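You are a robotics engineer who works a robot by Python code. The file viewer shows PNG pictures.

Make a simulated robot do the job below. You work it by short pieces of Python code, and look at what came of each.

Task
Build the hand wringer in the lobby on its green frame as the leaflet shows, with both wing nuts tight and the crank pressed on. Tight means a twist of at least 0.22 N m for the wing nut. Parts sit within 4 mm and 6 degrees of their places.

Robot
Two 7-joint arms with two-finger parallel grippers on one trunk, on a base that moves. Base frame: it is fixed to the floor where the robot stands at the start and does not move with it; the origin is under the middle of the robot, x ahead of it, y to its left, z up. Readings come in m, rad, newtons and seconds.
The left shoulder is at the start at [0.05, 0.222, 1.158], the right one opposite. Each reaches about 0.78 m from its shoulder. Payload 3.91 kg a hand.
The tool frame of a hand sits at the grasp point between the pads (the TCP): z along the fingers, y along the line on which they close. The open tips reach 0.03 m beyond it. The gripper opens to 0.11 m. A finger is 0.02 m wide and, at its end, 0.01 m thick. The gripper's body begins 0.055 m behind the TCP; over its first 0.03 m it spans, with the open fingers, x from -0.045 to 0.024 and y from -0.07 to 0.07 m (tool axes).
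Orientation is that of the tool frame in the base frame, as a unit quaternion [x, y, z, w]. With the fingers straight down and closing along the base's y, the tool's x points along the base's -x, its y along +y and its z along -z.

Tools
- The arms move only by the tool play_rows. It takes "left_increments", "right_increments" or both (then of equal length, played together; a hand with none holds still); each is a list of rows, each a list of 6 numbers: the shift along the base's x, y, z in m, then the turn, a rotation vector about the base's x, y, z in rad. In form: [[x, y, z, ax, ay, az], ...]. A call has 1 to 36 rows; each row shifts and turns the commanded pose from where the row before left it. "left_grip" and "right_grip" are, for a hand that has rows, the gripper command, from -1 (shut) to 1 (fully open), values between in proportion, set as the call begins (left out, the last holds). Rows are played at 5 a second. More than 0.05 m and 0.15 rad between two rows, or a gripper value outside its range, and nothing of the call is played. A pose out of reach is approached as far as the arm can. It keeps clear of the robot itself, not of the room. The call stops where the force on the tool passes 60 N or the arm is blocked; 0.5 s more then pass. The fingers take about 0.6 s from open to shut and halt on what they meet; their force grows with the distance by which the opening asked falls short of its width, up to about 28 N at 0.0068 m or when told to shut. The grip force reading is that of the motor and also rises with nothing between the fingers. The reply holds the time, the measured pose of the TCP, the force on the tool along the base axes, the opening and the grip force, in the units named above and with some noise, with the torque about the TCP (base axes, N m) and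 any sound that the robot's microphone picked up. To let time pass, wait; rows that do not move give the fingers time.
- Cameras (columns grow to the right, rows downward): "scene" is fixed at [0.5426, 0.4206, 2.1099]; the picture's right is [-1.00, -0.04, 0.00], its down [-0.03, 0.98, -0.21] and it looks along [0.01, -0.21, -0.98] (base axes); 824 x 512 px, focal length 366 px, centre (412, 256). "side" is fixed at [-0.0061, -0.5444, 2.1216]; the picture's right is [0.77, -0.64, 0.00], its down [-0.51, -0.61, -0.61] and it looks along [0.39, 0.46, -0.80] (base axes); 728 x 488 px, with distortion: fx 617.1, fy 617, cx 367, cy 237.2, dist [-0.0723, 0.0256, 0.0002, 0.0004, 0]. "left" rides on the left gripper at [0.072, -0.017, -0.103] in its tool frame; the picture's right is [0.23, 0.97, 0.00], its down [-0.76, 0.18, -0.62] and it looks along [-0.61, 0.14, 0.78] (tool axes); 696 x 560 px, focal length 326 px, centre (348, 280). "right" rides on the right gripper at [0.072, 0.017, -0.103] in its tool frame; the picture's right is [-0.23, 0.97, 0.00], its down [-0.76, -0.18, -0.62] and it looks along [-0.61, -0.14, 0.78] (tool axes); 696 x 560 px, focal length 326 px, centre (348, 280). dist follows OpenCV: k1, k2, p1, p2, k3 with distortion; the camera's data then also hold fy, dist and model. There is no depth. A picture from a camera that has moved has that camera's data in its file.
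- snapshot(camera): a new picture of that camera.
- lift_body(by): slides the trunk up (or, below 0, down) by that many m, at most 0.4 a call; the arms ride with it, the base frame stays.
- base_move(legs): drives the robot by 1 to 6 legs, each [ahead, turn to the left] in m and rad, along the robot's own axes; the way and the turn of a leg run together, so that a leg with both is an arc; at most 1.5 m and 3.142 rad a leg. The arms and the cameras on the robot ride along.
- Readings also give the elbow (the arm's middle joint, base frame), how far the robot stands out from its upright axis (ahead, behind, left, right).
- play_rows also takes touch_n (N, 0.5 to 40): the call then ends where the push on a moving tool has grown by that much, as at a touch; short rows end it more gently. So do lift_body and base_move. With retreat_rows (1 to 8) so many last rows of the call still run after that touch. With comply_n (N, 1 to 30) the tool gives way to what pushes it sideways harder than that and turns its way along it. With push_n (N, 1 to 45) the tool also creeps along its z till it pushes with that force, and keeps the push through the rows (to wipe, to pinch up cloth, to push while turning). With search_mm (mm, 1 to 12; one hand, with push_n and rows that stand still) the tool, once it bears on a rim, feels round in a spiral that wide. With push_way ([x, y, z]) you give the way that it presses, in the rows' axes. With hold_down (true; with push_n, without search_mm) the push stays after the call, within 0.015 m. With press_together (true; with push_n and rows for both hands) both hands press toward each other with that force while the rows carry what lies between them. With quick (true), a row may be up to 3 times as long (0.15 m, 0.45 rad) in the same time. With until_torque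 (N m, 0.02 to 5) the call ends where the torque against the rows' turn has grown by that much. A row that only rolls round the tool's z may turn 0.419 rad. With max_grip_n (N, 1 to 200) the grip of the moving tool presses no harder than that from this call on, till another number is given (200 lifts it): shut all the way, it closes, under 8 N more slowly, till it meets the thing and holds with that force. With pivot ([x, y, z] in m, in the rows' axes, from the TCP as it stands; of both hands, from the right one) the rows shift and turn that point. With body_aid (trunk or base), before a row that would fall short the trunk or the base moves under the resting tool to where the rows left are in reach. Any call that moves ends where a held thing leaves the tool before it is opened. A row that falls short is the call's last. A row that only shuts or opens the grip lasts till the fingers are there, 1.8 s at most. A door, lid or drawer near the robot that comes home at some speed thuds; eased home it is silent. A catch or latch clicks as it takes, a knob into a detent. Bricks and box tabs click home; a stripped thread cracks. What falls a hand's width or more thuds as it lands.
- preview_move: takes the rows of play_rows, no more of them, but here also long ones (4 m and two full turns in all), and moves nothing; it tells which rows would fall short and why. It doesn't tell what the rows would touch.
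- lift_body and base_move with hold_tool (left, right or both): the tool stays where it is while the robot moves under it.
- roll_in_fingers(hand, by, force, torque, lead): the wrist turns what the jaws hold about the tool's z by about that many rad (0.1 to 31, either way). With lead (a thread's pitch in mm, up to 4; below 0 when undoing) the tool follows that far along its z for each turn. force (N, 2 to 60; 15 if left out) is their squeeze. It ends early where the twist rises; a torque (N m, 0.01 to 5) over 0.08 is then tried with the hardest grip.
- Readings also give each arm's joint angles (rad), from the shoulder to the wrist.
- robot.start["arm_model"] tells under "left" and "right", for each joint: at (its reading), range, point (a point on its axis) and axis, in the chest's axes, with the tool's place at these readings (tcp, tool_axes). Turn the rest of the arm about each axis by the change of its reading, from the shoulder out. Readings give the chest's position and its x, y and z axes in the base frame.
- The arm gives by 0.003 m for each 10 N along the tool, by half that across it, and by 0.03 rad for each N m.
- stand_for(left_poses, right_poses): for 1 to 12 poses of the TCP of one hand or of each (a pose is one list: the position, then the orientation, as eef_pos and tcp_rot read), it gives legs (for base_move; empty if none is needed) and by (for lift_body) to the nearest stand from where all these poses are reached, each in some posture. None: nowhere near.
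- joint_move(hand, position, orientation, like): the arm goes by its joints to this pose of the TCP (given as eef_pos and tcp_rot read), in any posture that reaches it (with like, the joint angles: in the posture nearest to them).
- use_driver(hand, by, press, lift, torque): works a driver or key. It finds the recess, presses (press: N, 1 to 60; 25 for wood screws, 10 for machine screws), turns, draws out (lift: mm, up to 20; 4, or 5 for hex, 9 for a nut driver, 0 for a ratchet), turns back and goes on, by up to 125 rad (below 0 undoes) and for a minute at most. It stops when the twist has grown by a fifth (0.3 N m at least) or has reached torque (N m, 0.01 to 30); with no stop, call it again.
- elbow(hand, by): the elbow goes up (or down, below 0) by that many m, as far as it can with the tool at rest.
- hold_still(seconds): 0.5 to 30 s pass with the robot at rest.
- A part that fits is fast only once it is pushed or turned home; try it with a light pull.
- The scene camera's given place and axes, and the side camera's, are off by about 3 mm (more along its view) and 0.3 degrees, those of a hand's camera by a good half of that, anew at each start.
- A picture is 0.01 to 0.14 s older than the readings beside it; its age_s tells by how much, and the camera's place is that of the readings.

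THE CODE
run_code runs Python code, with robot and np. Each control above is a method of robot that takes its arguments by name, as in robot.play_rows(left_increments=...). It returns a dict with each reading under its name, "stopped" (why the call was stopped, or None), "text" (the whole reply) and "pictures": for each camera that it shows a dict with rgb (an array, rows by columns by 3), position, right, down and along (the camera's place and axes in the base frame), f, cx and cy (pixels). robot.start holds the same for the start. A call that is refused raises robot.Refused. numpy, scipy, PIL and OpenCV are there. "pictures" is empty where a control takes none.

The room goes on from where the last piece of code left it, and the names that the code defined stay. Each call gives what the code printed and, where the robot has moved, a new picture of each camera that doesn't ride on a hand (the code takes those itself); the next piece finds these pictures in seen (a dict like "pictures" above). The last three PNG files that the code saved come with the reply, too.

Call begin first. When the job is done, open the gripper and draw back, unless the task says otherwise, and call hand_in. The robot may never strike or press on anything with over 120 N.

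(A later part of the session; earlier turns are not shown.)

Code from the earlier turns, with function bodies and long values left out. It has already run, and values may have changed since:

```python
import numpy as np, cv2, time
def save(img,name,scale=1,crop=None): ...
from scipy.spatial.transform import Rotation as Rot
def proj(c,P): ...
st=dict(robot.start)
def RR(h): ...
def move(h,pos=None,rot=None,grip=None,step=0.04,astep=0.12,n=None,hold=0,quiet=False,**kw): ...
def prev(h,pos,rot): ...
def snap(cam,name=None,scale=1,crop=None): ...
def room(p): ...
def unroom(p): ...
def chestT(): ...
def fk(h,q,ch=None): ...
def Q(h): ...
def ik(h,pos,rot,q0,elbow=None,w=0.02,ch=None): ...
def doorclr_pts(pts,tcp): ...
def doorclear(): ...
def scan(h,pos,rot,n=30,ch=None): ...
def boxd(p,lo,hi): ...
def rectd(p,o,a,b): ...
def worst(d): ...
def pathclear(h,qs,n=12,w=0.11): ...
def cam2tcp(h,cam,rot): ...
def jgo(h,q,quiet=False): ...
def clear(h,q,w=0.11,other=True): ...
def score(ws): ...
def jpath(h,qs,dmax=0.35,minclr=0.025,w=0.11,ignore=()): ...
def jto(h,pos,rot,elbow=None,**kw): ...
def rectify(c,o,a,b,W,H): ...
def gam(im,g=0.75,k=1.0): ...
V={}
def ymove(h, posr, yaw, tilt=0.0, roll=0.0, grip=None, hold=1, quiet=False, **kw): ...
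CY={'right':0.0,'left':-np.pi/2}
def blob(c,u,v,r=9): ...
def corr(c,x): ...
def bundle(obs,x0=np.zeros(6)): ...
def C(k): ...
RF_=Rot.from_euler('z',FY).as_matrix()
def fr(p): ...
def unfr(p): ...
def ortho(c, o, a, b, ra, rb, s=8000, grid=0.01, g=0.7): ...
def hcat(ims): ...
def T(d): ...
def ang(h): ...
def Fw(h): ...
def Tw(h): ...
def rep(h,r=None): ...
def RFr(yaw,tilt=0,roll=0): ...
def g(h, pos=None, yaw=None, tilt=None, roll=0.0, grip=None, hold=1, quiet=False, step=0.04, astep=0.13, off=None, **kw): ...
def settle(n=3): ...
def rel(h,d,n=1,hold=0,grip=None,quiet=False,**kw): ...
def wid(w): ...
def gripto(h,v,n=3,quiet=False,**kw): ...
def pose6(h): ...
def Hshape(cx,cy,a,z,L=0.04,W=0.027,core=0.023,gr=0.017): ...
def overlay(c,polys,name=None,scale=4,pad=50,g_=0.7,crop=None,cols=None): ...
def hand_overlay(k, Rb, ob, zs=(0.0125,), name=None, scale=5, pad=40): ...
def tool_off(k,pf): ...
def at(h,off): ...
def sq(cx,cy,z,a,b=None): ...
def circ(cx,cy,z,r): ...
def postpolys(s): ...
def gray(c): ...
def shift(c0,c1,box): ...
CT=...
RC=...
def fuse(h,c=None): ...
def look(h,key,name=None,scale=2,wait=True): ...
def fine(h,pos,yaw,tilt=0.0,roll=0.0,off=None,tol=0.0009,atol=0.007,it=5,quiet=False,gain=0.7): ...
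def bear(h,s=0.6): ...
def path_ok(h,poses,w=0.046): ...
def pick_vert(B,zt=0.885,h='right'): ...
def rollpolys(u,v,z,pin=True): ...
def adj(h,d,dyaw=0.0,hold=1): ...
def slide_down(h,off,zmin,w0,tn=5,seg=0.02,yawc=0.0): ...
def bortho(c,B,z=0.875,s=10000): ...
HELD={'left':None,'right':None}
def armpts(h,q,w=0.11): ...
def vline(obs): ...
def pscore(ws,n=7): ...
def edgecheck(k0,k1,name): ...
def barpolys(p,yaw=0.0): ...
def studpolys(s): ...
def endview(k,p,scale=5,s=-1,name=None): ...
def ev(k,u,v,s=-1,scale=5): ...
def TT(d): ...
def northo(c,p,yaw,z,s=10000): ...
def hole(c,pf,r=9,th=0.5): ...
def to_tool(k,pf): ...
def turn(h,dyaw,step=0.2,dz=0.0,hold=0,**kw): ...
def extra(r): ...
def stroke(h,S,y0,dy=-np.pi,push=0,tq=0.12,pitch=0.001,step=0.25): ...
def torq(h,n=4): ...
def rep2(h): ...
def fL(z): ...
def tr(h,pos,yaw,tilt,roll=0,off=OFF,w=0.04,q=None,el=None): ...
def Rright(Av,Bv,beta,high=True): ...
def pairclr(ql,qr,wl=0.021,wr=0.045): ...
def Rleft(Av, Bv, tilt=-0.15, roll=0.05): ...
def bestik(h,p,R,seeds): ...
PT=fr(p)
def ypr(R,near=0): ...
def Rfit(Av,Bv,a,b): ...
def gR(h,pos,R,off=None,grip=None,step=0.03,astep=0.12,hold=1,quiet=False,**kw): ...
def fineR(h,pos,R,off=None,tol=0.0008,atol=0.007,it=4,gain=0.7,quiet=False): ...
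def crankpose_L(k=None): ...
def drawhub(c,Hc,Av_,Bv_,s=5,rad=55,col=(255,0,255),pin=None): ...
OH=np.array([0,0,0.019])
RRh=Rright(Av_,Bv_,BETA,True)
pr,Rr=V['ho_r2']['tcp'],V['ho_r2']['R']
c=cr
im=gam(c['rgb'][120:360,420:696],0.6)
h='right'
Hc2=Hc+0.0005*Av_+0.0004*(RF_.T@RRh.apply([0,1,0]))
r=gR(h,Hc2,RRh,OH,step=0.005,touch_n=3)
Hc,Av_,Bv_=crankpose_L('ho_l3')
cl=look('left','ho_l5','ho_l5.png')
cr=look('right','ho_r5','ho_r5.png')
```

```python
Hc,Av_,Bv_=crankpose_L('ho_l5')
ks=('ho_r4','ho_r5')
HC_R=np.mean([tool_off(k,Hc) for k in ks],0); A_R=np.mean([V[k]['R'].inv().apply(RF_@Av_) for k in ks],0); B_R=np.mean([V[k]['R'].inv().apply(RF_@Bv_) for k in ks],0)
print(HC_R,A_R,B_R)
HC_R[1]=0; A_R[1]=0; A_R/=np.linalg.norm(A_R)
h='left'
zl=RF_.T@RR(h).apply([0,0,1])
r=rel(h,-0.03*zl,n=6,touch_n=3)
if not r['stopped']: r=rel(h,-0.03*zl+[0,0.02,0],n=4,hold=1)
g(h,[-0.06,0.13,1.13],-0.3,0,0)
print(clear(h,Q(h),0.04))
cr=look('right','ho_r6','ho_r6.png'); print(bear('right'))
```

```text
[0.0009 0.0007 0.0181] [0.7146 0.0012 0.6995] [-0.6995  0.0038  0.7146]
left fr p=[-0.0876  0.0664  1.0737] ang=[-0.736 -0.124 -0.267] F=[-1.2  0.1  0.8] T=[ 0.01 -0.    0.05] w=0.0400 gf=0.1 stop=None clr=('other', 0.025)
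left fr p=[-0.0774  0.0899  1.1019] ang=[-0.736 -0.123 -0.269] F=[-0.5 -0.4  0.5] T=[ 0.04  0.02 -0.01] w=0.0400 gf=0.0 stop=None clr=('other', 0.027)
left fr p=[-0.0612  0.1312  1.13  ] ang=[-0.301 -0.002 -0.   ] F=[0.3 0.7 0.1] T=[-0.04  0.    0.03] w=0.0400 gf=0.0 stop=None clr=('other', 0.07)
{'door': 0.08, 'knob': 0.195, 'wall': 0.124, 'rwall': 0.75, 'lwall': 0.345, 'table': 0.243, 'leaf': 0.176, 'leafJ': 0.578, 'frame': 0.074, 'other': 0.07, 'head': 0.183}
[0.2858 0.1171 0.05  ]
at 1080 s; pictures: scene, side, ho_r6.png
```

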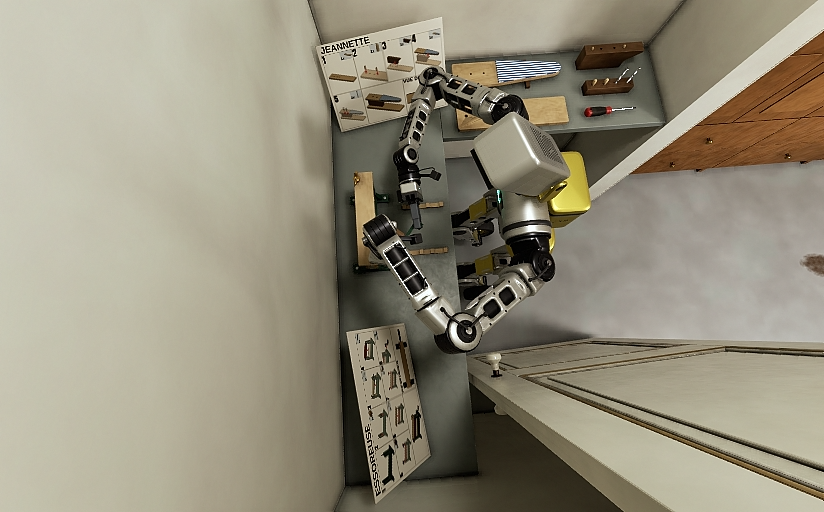

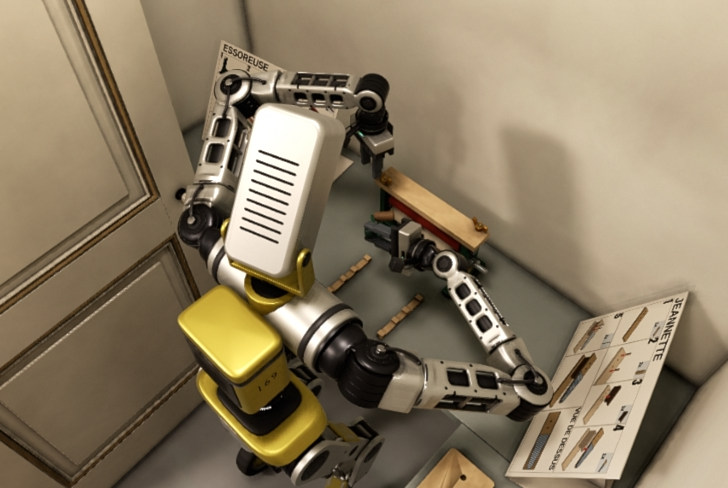

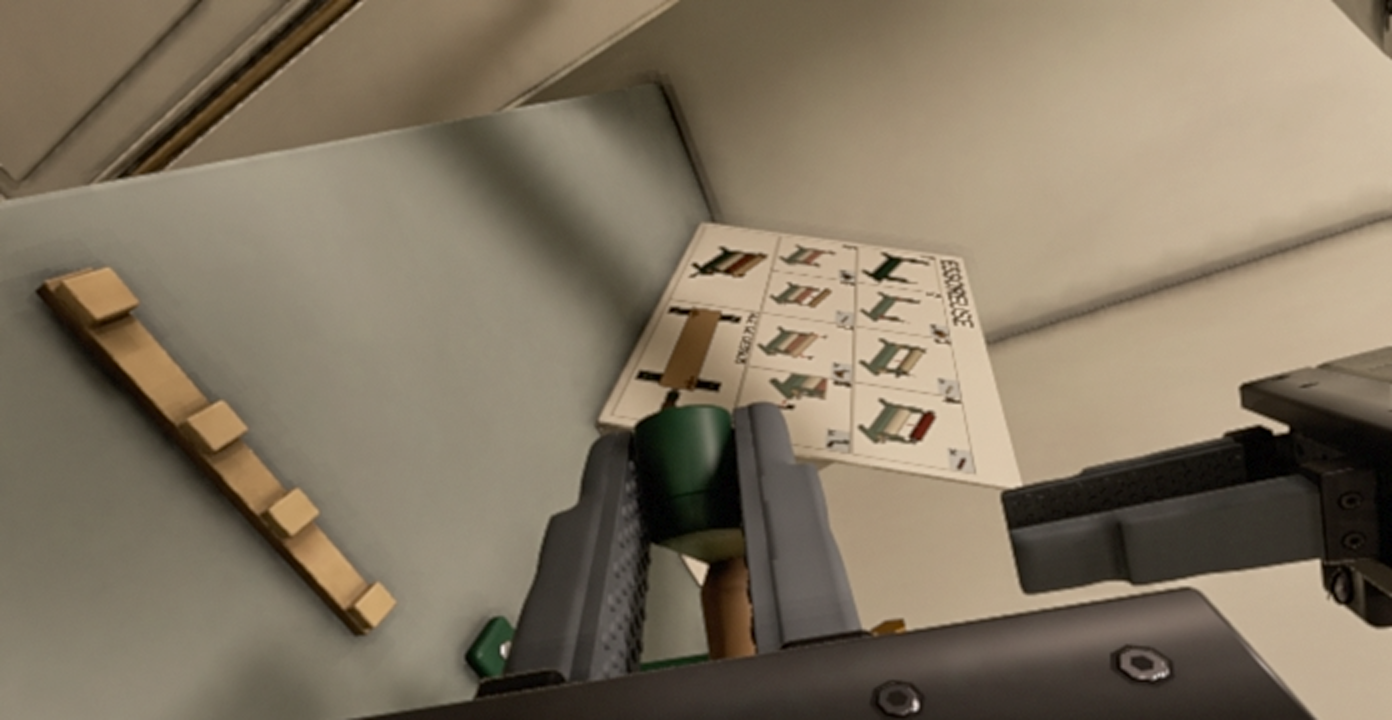

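```python
h='right'
HELD[h]=np.array([np.r_[HC_R+a*A_R+b*B_R,0.012] for a,b in((0.005,0),(-0.008,0),(-0.01,0.03),(-0.015,0.057),(-0.035,0.057),(-0.055,0.057))])
HO_R=HC_R+0.0125*A_R
RI=Rfit(np.array([0,1.,0]),np.array([0,0,-1.]),A_R,B_R); print(ypr(RI,-1.57))
R0=RR(h); dr=(RI*R0.inv()).as_rotvec(); print(np.linalg.norm(dr))
way=[(at(h,HO_R),0),(np.array([-0.15,-0.05,1.05]),0.35),(np.array([-0.12,-0.17,1.03]),0.9),(np.array([-0.06,-0.215,0.99]),1),(np.array([0,-0.21,0.94]),1)]
q=Q(h); qs=[]
for (pa,sa),(pb,sb) in zip(way[:-1],way[1:]):
    for t in (0.5,1):
        R=Rot.from_rotvec(dr*(sa+(sb-sa)*t))*R0; p=pa+(pb-pa)*t
        q,ep,er,pts=ik(h,unfr(p)-R.apply(HO_R),R,q); d=clear(h,q,0.021)
        print(np.round(p,3),round(ep,4),np.round(q,2),{k:d[k] for k in('frame','leafJ','table','wall','other','head')})
```

```text
[-1.5745 -0.7747 -0.0053]
1.506570460071972
[-0.16  -0.001  1.046] 0.0 [ 1.15  0.98 -1.31  2.17  2.21 -0.57  1.07] {'frame': 0.032, 'leafJ': 0.062, 'table': 0.137, 'wall': 0.193, 'other': 0.09, 'head': 0.111}
[-0.15 -0.05  1.05] 0.0 [ 1.24  1.14 -1.32  2.19  2.25 -0.66  1.31] {'frame': 0.032, 'leafJ': 0.059, 'table': 0.136, 'wall': 0.193, 'other': 0.124, 'head': 0.13}
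[-0.135 -0.11   1.04 ] 0.0 [ 1.34  1.26 -1.36  2.15  2.23 -0.84  1.68] {'frame': 0.043, 'leafJ': 0.063, 'table': 0.114, 'wall': 0.179, 'other': 0.181, 'head': 0.164}
[-0.12 -0.17  1.03] 0.0 [ 1.42  1.31 -1.38  2.03  2.22 -1.09  2.01] {'frame': 0.061, 'leafJ': 0.068, 'table': 0.103, 'wall': 0.167, 'other': 0.243, 'head': 0.197}
[-0.09  -0.192  1.01 ] 0.0 [ 1.41  1.25 -1.41  1.87  2.22 -1.15  1.98] {'frame': 0.054, 'leafJ': 0.066, 'table': 0.084, 'wall': 0.138, 'other': 0.268, 'head': 0.233}
[-0.06  -0.215  0.99 ] 0.0 [ 1.4   1.18 -1.43  1.7   2.21 -1.22  1.94] {'frame': 0.066, 'leafJ': 0.066, 'table': 0.066, 'wall': 0.109, 'other': 0.295, 'head': 0.269}
[-0.03  -0.212  0.965] 0.0 [ 1.36  1.08 -1.44  1.55  2.21 -1.21  1.87] {'frame': 0.06, 'leafJ': 0.069, 'table': 0.041, 'wall': 0.079, 'other': 0.301, 'head': 0.293}
[ 0.   -0.21  0.94] 0.0 [ 1.33  0.97 -1.45  1.38  2.21 -1.22  1.79] {'frame': 0.057, 'leafJ': 0.075, 'table': 0.016, 'wall': 0.049, 'other': 0.307, 'head': 0.287}
at 1080 s; pictures: none, as the robot has not moved
```

```python
h='right'
for p,s in way[1:]:
    R=Rot.from_rotvec(dr*s)*R0
    r=gR(h,p,R,HO_R,step=0.025,astep=0.1,hold=0,quiet=True)
    d=clear(h,Q(h),0.021); print(at(h,HO_R),np.round(Q(h),2),{k:d[k] for k in('frame','leafJ','table','wall')},st[h+'_gripper_width'])
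    if r['stopped'] or d['leafJ']<0.03: break
CY[h]=-np.pi/2
cr=look('right','in1','in1.png')
print(at(h,HO_R),ang(h))
# left hand as a second eye
for pos,yaw,tilt in (([-0.11,-0.06,1.02],-0.9,0.3),([-0.10,-0.08,0.99],-0.9,0.3),([-0.11,-0.05,0.98],-0.95,0.5),([-0.11,-0.07,0.96],-0.8,0.7),([-0.10,-0.05,0.96],-1.0,0.8)):
    R=RFr(yaw,tilt); q,ep,er,pts=ik('left',unfr(pos),R,Q('left')); d=clear('left',q,0.08)
    cp=unfr(pos)+R.apply(CT['left']); M=(R*RC['left']).as_matrix(); x=M.T@(unfr(PT)-cp)
    print(pos,yaw,tilt,round(ep,4),np.round(q,2),worst(d),'cam',np.round(fr(cp),3),'px',np.round([348+326*x[0]/x[2],280+326*x[1]/x[2]]),round(np.linalg.norm(x),3))
```

```text
[-0.1487 -0.049   1.0522] [ 1.26  1.13 -1.35  2.19  2.27 -0.65  1.3 ] {'frame': 0.032, 'leafJ': 0.06, 'table': 0.138, 'wall': 0.193} 0.0214
[-0.1215 -0.1705  1.0291] [ 1.45  1.31 -1.41  2.04  2.22 -1.09  2.01] {'frame': 0.062, 'leafJ': 0.069, 'table': 0.103, 'wall': 0.169} 0.0214
[-0.0602 -0.2147  0.9877] [ 1.41  1.18 -1.46  1.7   2.22 -1.21  1.93] {'frame': 0.065, 'leafJ': 0.068, 'table': 0.064, 'wall': 0.109} 0.0214
[ 0.0013 -0.2111  0.9431] [ 1.35  0.97 -1.46  1.38  2.22 -1.23  1.8 ] {'frame': 0.058, 'leafJ': 0.074, 'table': 0.02, 'wall': 0.048} 0.0214
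[ 0.0015 -0.211   0.9428] [-1.5767 -0.776  -0.0078]
[-0.11, -0.06, 1.02] -0.9 0.3 0.0 [ 1.81  0.26 -1.68  1.86  1.59 -1.24  0.73] ('frame', 0.022) cam [-0.185  0.007  1.097] px [329. 292.] 0.31
[-0.1, -0.08, 0.99] -0.9 0.3 0.0 [ 1.76  0.18 -1.72  1.78  1.53 -1.19  0.73] ('frame', 0.012) cam [-0.175 -0.013  1.067] px [335. 309.] 0.276
[-0.11, -0.05, 0.98] -0.95 0.5 0.0 [ 1.67  0.39 -1.71  2.03  1.25 -1.07  0.81] ('frame', 0.019) cam [-0.189  0.032  1.036] px [332. 296.] 0.302
[-0.11, -0.07, 0.96] -0.8 0.7 0.0 [ 1.5   0.37 -1.7   2.11  0.8  -1.11  1.14] ('frame', 0.02) cam [-0.207  0.005  0.992] px [324. 274.] 0.284
[-0.1, -0.05, 0.96] -1.0 0.8 0.0 [ 1.4   0.55 -1.64  2.13  0.81 -0.89  0.82] ('frame', 0.005) cam [-0.181  0.045  0.98 ] px [339. 260.] 0.293
at 1087 s; pictures: scene, side, in1.png
```

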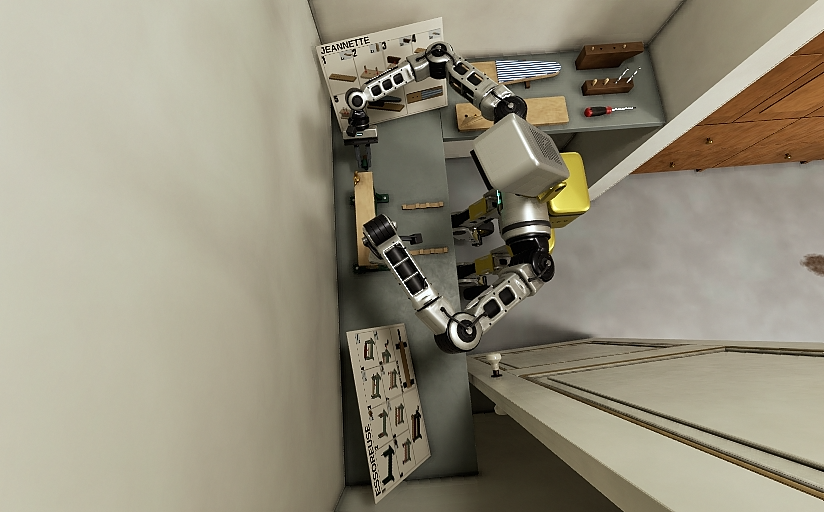

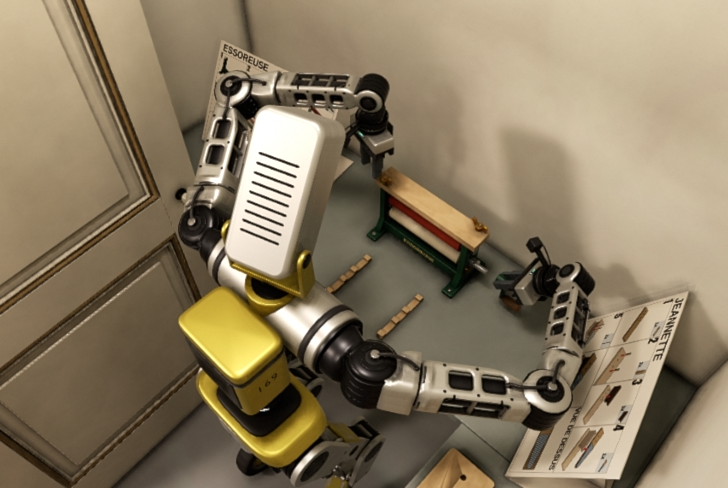

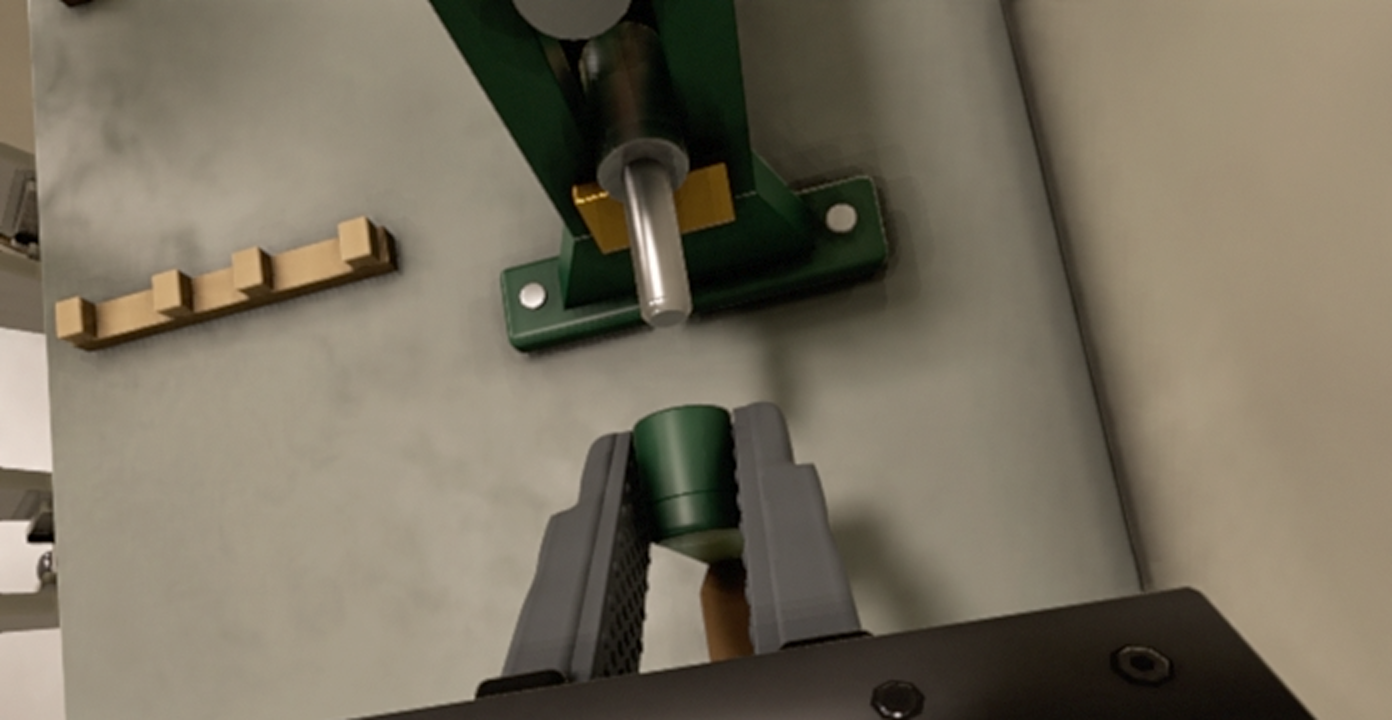

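```python
def eye(pos,yaw,tilt,tgt=PT):
    R=RFr(yaw,tilt); q,ep,er,pts=ik('left',unfr(pos),R,Q('left')); d=clear('left',q,0.09)
    cp=unfr(pos)+R.apply(CT['left']); M=(R*RC['left']).as_matrix(); x=M.T@(unfr(tgt)-cp)
    print(pos,yaw,tilt,round(ep,4),np.round(q,2),{k:d[k] for k in('frame','head','door','table','other')},'cam',np.round(fr(cp),3),'px',np.round([348+326*x[0]/x[2],280+326*x[1]/x[2]]),round(np.linalg.norm(x),3))
eye([-0.125,-0.09,0.99],-0.6,0.5); eye([-0.125,-0.10,0.99],-0.7,0.7); eye([-0.13,-0.10,0.97],-0.7,0.8);eye([-0.13,-0.12,0.97],-0.6,0.8); eye([-0.125,0.0,1.08],-0.6,0.3)
h='left'
g(h,[-0.125,0.0,1.10],-0.6,0.3,grip=wid(0.09))
g(h,[-0.13,-0.10,0.985],-0.7,0.7,step=0.025)
gR('right',PT+[0,-0.014,0],RI,HO_R,step=0.008)
fineR('right',PT+[0,-0.014,0],RI,HO_R)
cl=look('left','in2l','in2l.png'); cr=look('right','in2r','in2r.png')
def crankpose_R(k):
    p,R=V[k]['tcp'],V[k]['R']; return fr(p+R.apply(HC_R)),RF_.T@R.apply(A_R),RF_.T@R.apply(B_R)
Hc,Av_,Bv_=crankpose_R('in2r'); print(Hc,Av_,Bv_)
save(hcat([drawhub(cl,Hc+0.012*Av_-0.012*Av_,Av_,Bv_,s=7,rad=45,pin=PT),drawhub(cr,Hc,Av_,Bv_,s=4,rad=79,pin=PT)]),'in_o.png',1)
```

```text
[-0.125, -0.09, 0.99] -0.6 0.5 0.0 [ 1.72  0.16 -1.7   1.98  1.17 -1.27  1.33] {'frame': 0.04, 'head': 0.087, 'door': 0.206, 'table': 0.105, 'other': 0.1} cam [-0.228 -0.04   1.046] px [317. 276.] 0.289
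[-0.125, -0.1, 0.99] -0.7 0.7 0.0 [ 1.6   0.21 -1.68  2.09  0.86 -1.24  1.34] {'frame': 0.034, 'head': 0.08, 'door': 0.198, 'table': 0.108, 'other': 0.096} cam [-0.229 -0.035  1.022] px [350. 242.] 0.285
[-0.13, -0.1, 0.97] -0.7 0.8 0.0 [ 1.49  0.23 -1.72  2.14  0.63 -1.26  1.4 ] {'frame': 0.038, 'head': 0.065, 'door': 0.194, 'table': 0.089, 'other': 0.095} cam [-0.236 -0.033  0.99 ] px [353. 248.] 0.283
[-0.13, -0.12, 0.97] -0.6 0.8 0.0 [ 1.53  0.1  -1.74  2.06  0.64 -1.34  1.54] {'frame': 0.041, 'head': 0.057, 'door': 0.215, 'table': 0.089, 'other': 0.078} cam [-0.242 -0.064  0.99 ] px [357. 247.] 0.274
[-0.125, 0.0, 1.08] -0.6 0.3 0.0 [ 1.97  0.43 -1.61  2.02  1.7  -1.36  1.01] {'frame': 0.052, 'head': 0.098, 'door': 0.138, 'table': 0.194, 'other': 0.207} cam [-0.216  0.042  1.157] px [250. 252.] 0.382
left fr p=[-0.1231  0.0002  1.0997] ang=[-0.598  0.3   -0.001] F=[ 0.1  0.5 -0.7] T=[-0.01  0.02  0.  ] w=0.0896 gf=0.1 stop=None clr=('frame', 0.062)
left fr p=[-0.1341 -0.1     0.983 ] ang=[-0.699  0.699  0.007] F=[ 0.5  1.3 -0.2] T=[ 0.01  0.01 -0.01] w=0.0896 gf=0.2 stop=None clr=('frame', 0.044)
right fr p=[-0.0014 -0.2188  0.9447] ang=[-1.575 -0.773 -0.009] F=[-0.8 -0.4 -1.2] T=[ 0.02 -0.02  0.04] w=0.0214 gf=26.4 stop=None clr=('table', 0.008)
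fine 4 [0.97 0.44 1.3 ] 0.0007
[-0.0017 -0.2073  0.9316] [-0.0016  1.      0.0004] [ 0.0001  0.0004 -1.    ]
at 1095 s; pictures: scene, side, in2l.png, in2r.png, in_o.png
```

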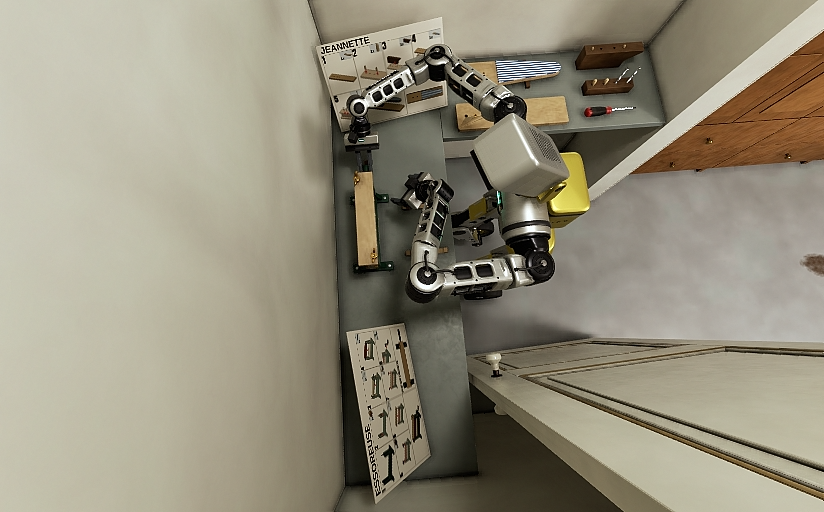

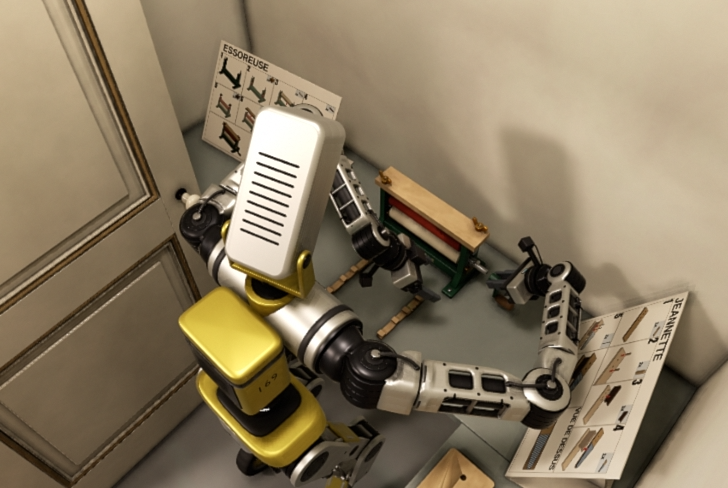

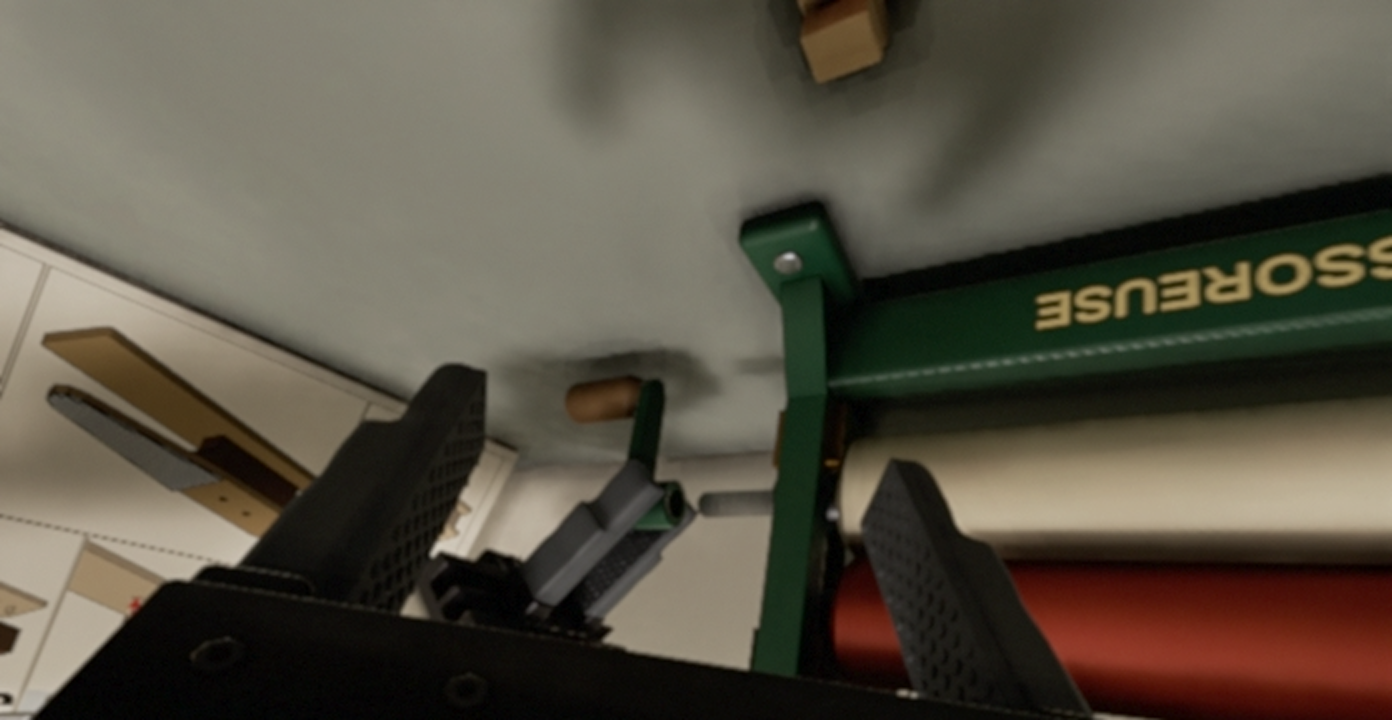

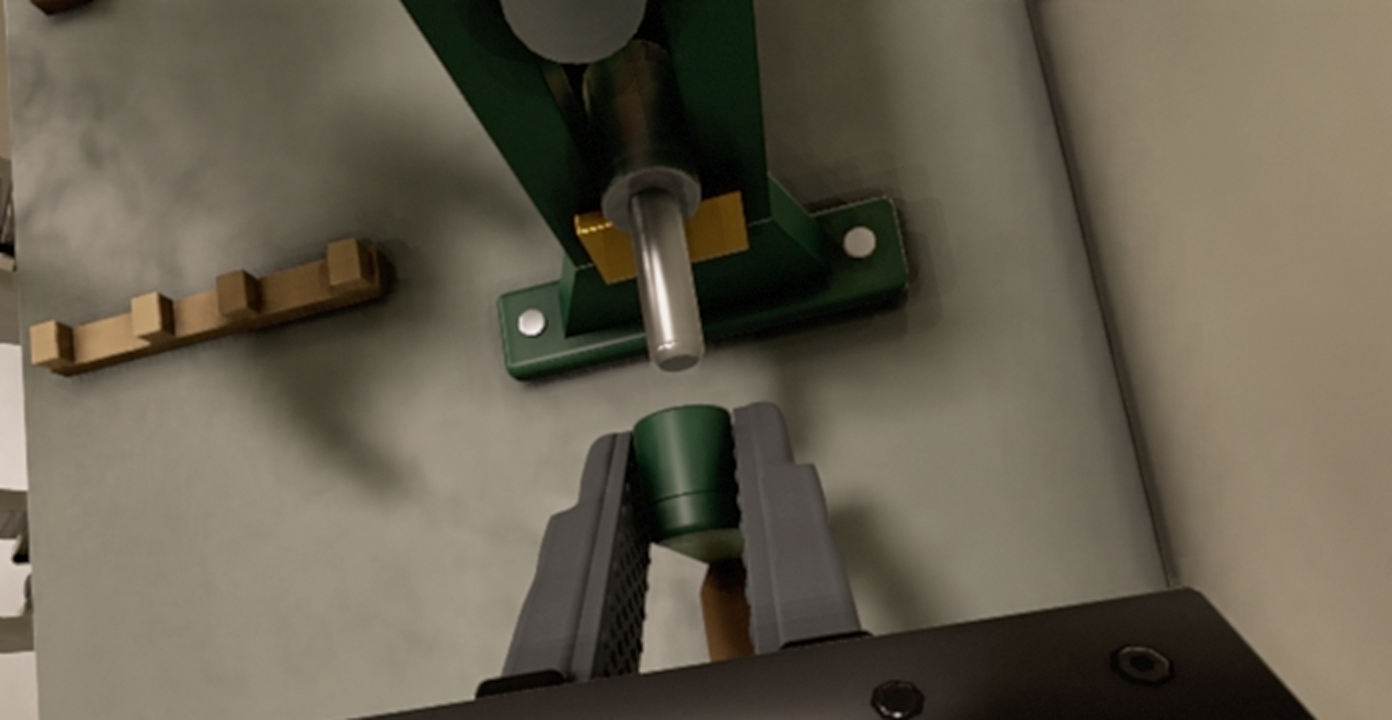

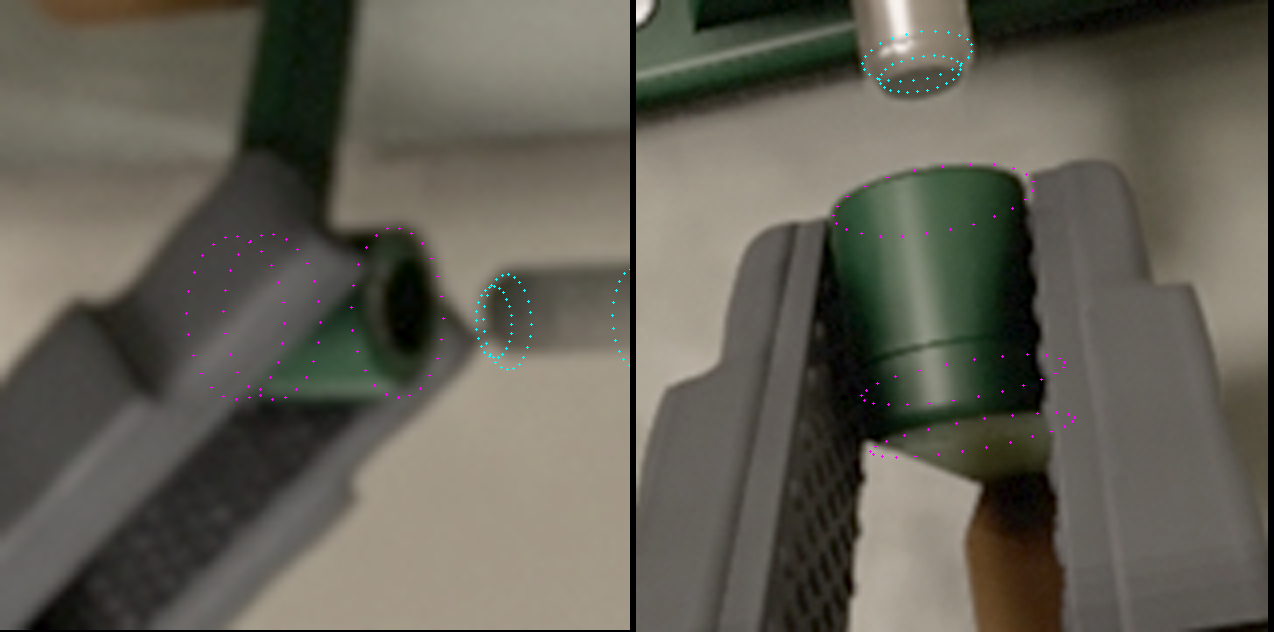

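```python
h='right'
PA=PT+[0.0001,0,-0.0004]
rel(h,[0.0008,0.010,0.0008],n=5,hold=2)
fineR(h,PA+[0,-0.0045,0],RI,HO_R,tol=0.0006,it=4)
def both(tag,s1=9):
    cl=look('left',tag+'l'); cr=look('right',tag+'r')
    Hc,Av_,Bv_=crankpose_R(tag+'r'); print('mouth',Hc+0.0125*Av_,Av_)
    o=np.array([0,-0.18,0.932])
    a=ortho(cr,o,(1,0,0),(0,-1,0),(-0.02,0.02),(-0.045,0.03),9000,grid=0.005)
    b=ortho(cl,o,(0,-1,0),(0,0,-1),(-0.035,0.035),(-0.03,0.045),9000,grid=0.005,g=0.55)
    save(hcat([a,b]),'both.png',1); return cl,cr
cl,cr=both('in3')
```

```text
right fr p=[ 0.0004 -0.2113  0.9448] ang=[-1.574 -0.775 -0.007] F=[ 0.  -1.3 -0.8] T=[ 0.02 -0.01  0.01] w=0.0213 gf=27.2 stop=None clr=('table', 0.01)
fine 4 [-1.33 -0.15  0.75] 0.0019
mouth [ 0.0008 -0.1849  0.9318] [ 0.0011  1.     -0.0001]
at 1100 s; pictures: scene, side, both.png
```

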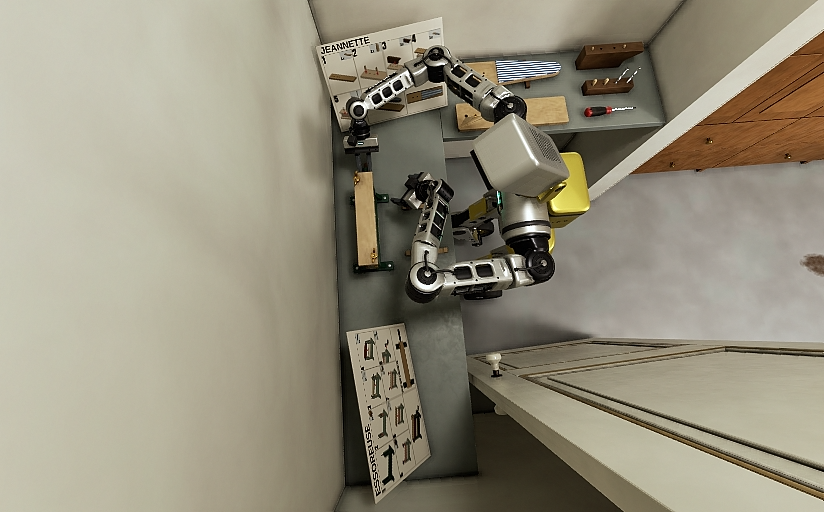

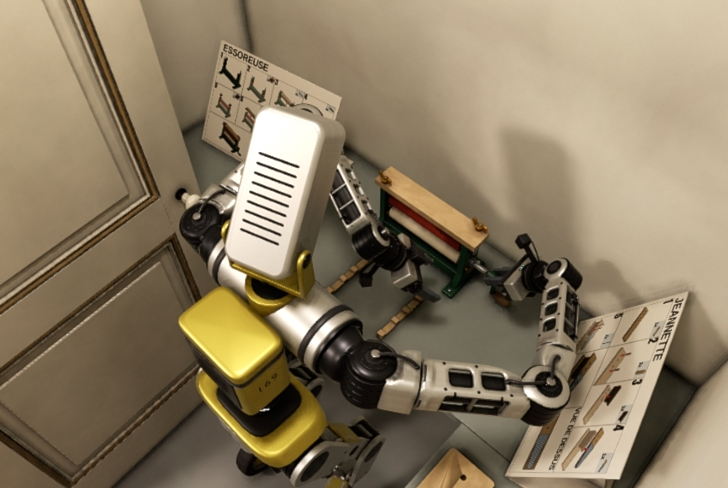

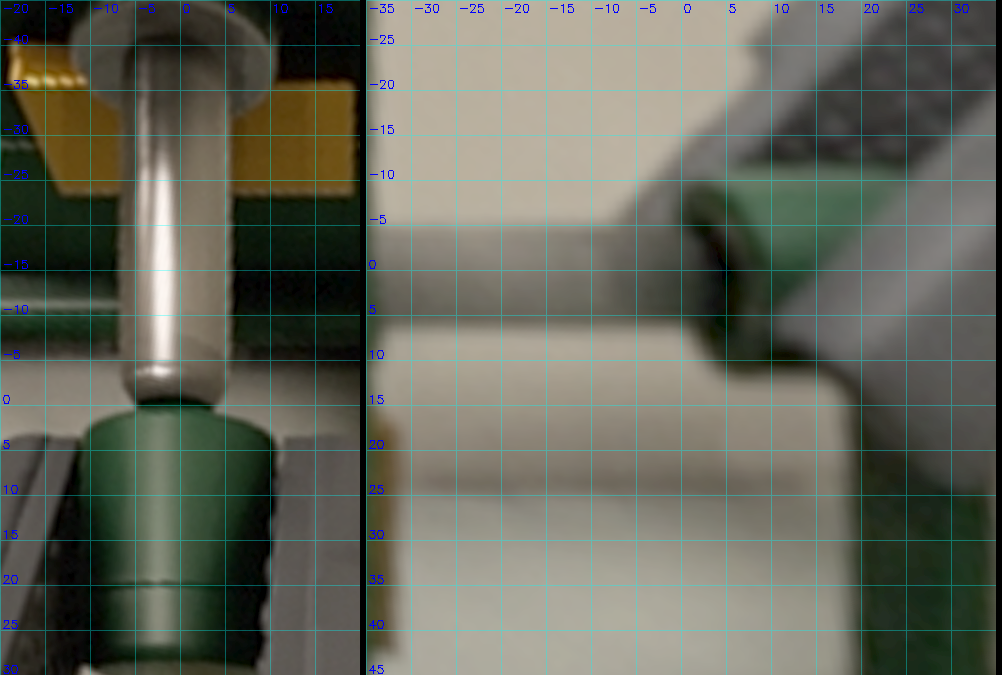

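```python
h='right'
F0=bear(h); print(F0)
r=rel(h,[-0.0004,0.012,0.0003],n=12,touch_n=5)
print(at(h,HO_R),bear(h),np.round(Tw(h),2))
cl,cr=both('in4')
```

```text
[ 0.357   0.0381 -0.99  ]
right fr p=[-0.     -0.1972  0.944 ] ang=[-1.573 -0.775 -0.003] F=[ 0.  -0.6 -1.6] T=[ 0.03  0.02 -0.01] w=0.0213 gf=26.7 stop=None clr=('table', 0.008)
[-0.0001 -0.1713  0.9317] [ 0.2768  0.38   -0.53  ] [0.01 0.02 0.03]
mouth [-0.0001 -0.1721  0.9316] [0.0002 1.     0.0001]
at 1105 s; pictures: scene, side, both.png
```

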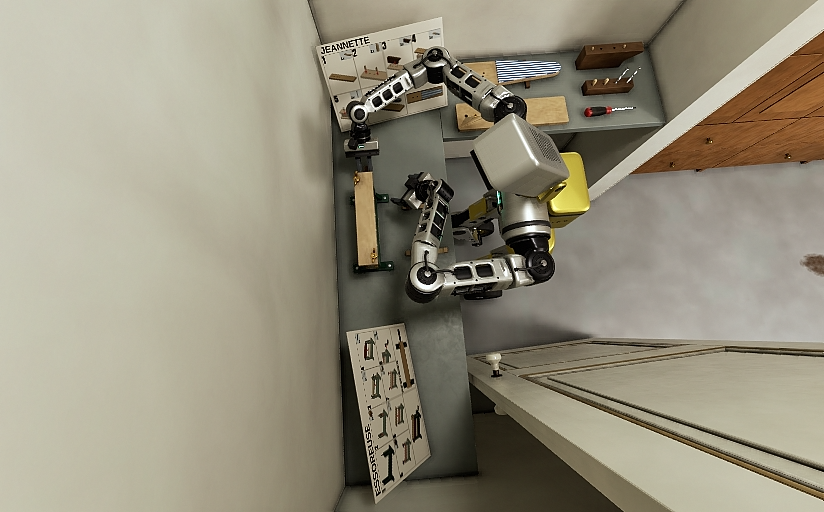

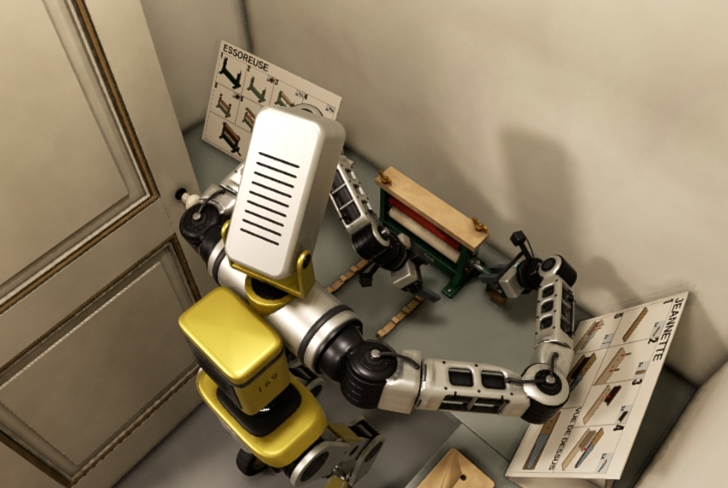

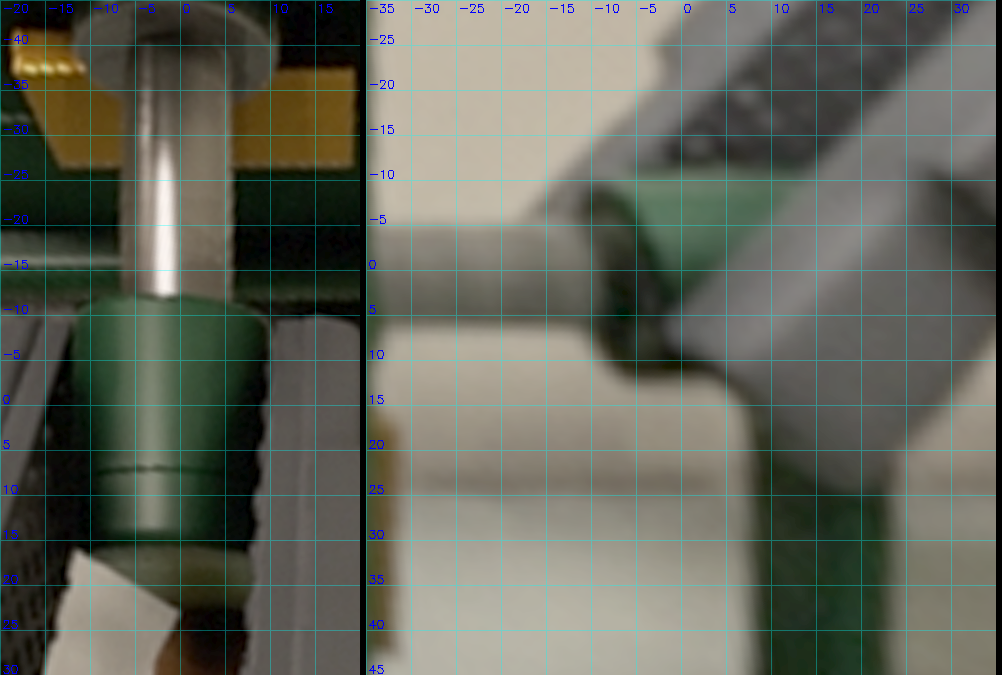

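```python
h='right'
r=rel(h,[0.0003,0.014,0.0002],n=14,touch_n=6)
print(at(h,HO_R),bear(h),np.round(Tw(h),2),extra(r))
cl,cr=both('in5')
```

```text
right fr p=[-0.0006 -0.1883  0.9457] ang=[-1.576 -0.774 -0.007] F=[-0.8 -0.9 -1.1] T=[ 0.03  0.05 -0.03] w=0.0213 gf=27.0 stop=stopped in row 14 (right hand): the force on the tool changed by as much as was asked; the commanded pose now lies on the row's line, as far along as the tool got clr=('table', 0.008)
   >> heard: snap | stopped in row 14 (right hand): the force on the tool changed by as much as was asked; the commanded pose now lies on the row's line, as far along as the tool got
[-0.0006 -0.1625  0.9334] [ 0.461  -0.9511 -0.45  ] [ 0.02  0.02 -0.02] heard: snap | stopped in row 14 (right hand): the force on the tool changed by as much as was asked; the commanded pose now lies on the row's line, as far along as the tool got
mouth [-0.0006 -0.1622  0.9332] [-0.0004  1.      0.0003]
at 1110 s; pictures: scene, side, both.png
```

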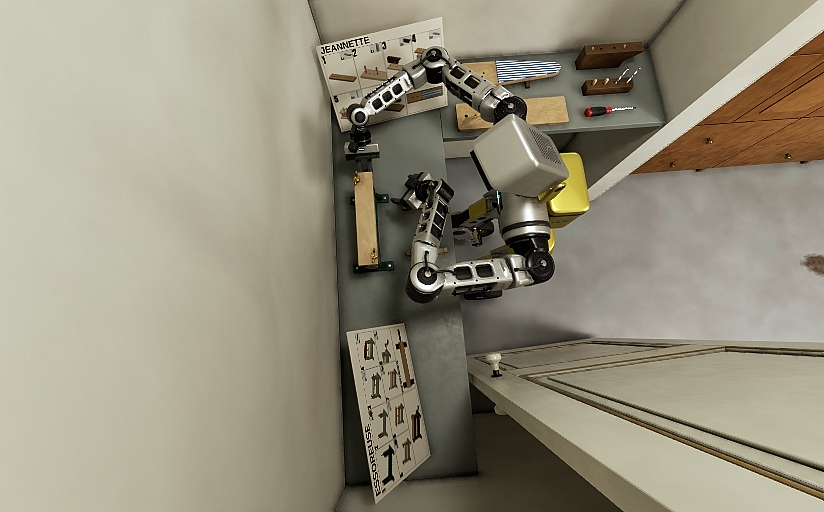

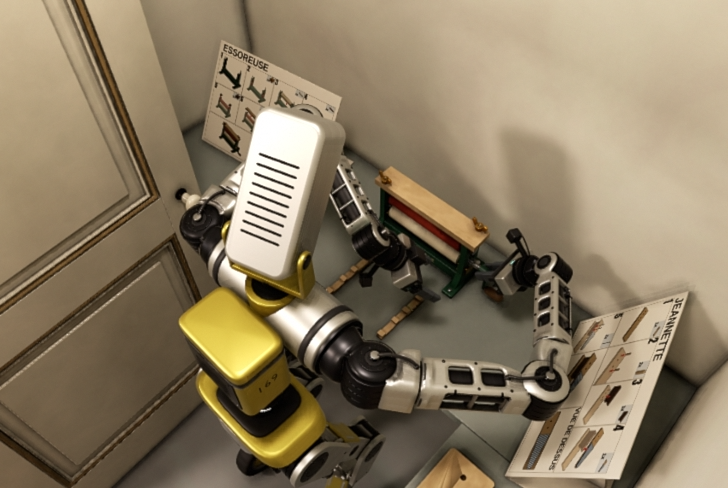

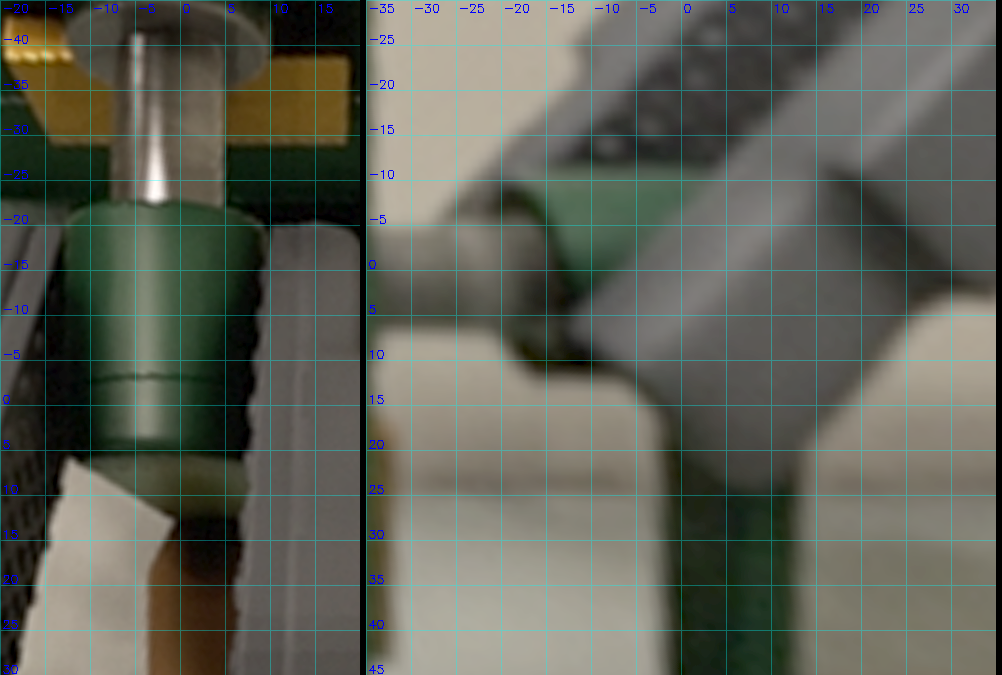

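```python
h='right'
def pv(): 
    p,R=fuse(h); return fr(p+R.apply(HO_R))
print('start',pv(),bear(h))
for i in range(8):
    r=rel(h,[0,0.0008,0],n=1,hold=2,quiet=True); F=bear(h)
    print('push',pv(),np.round(F,1),extra(r))
    if -F[1]>16: break
cl,cr=both('in6')
```

```text
start [-0.0005 -0.162   0.9332] [ 0.6885 -0.2228  0.09  ]
push [-0.0005 -0.1621  0.9332] [-0.1 -2.6 -0.1] 
push [-0.0004 -0.162   0.9332] [-0.2 -4.1 -1.6] 
push [-0.0006 -0.1617  0.9335] [-0.6 -5.8 -1.7] 
push [-0.0008 -0.1613  0.9327] [-0.8 -5.9 -1.8] 
push [-0.0008 -0.1612  0.9318] [ 0.4 -8.4 -0.2] 
push [-0.0008 -0.1611  0.9319] [ 0.5 -9.9  0.1] 
push [-0.0008 -0.161   0.9319] [ 0.2 -9.7 -0.1] 
push [-0.0007 -0.1608  0.9319] [  0.1 -11.4   0.3] 
mouth [-0.0007 -0.1613  0.9325] [ 0.0015  1.     -0.004 ]
at 1122 s; pictures: scene, side, both.png
```

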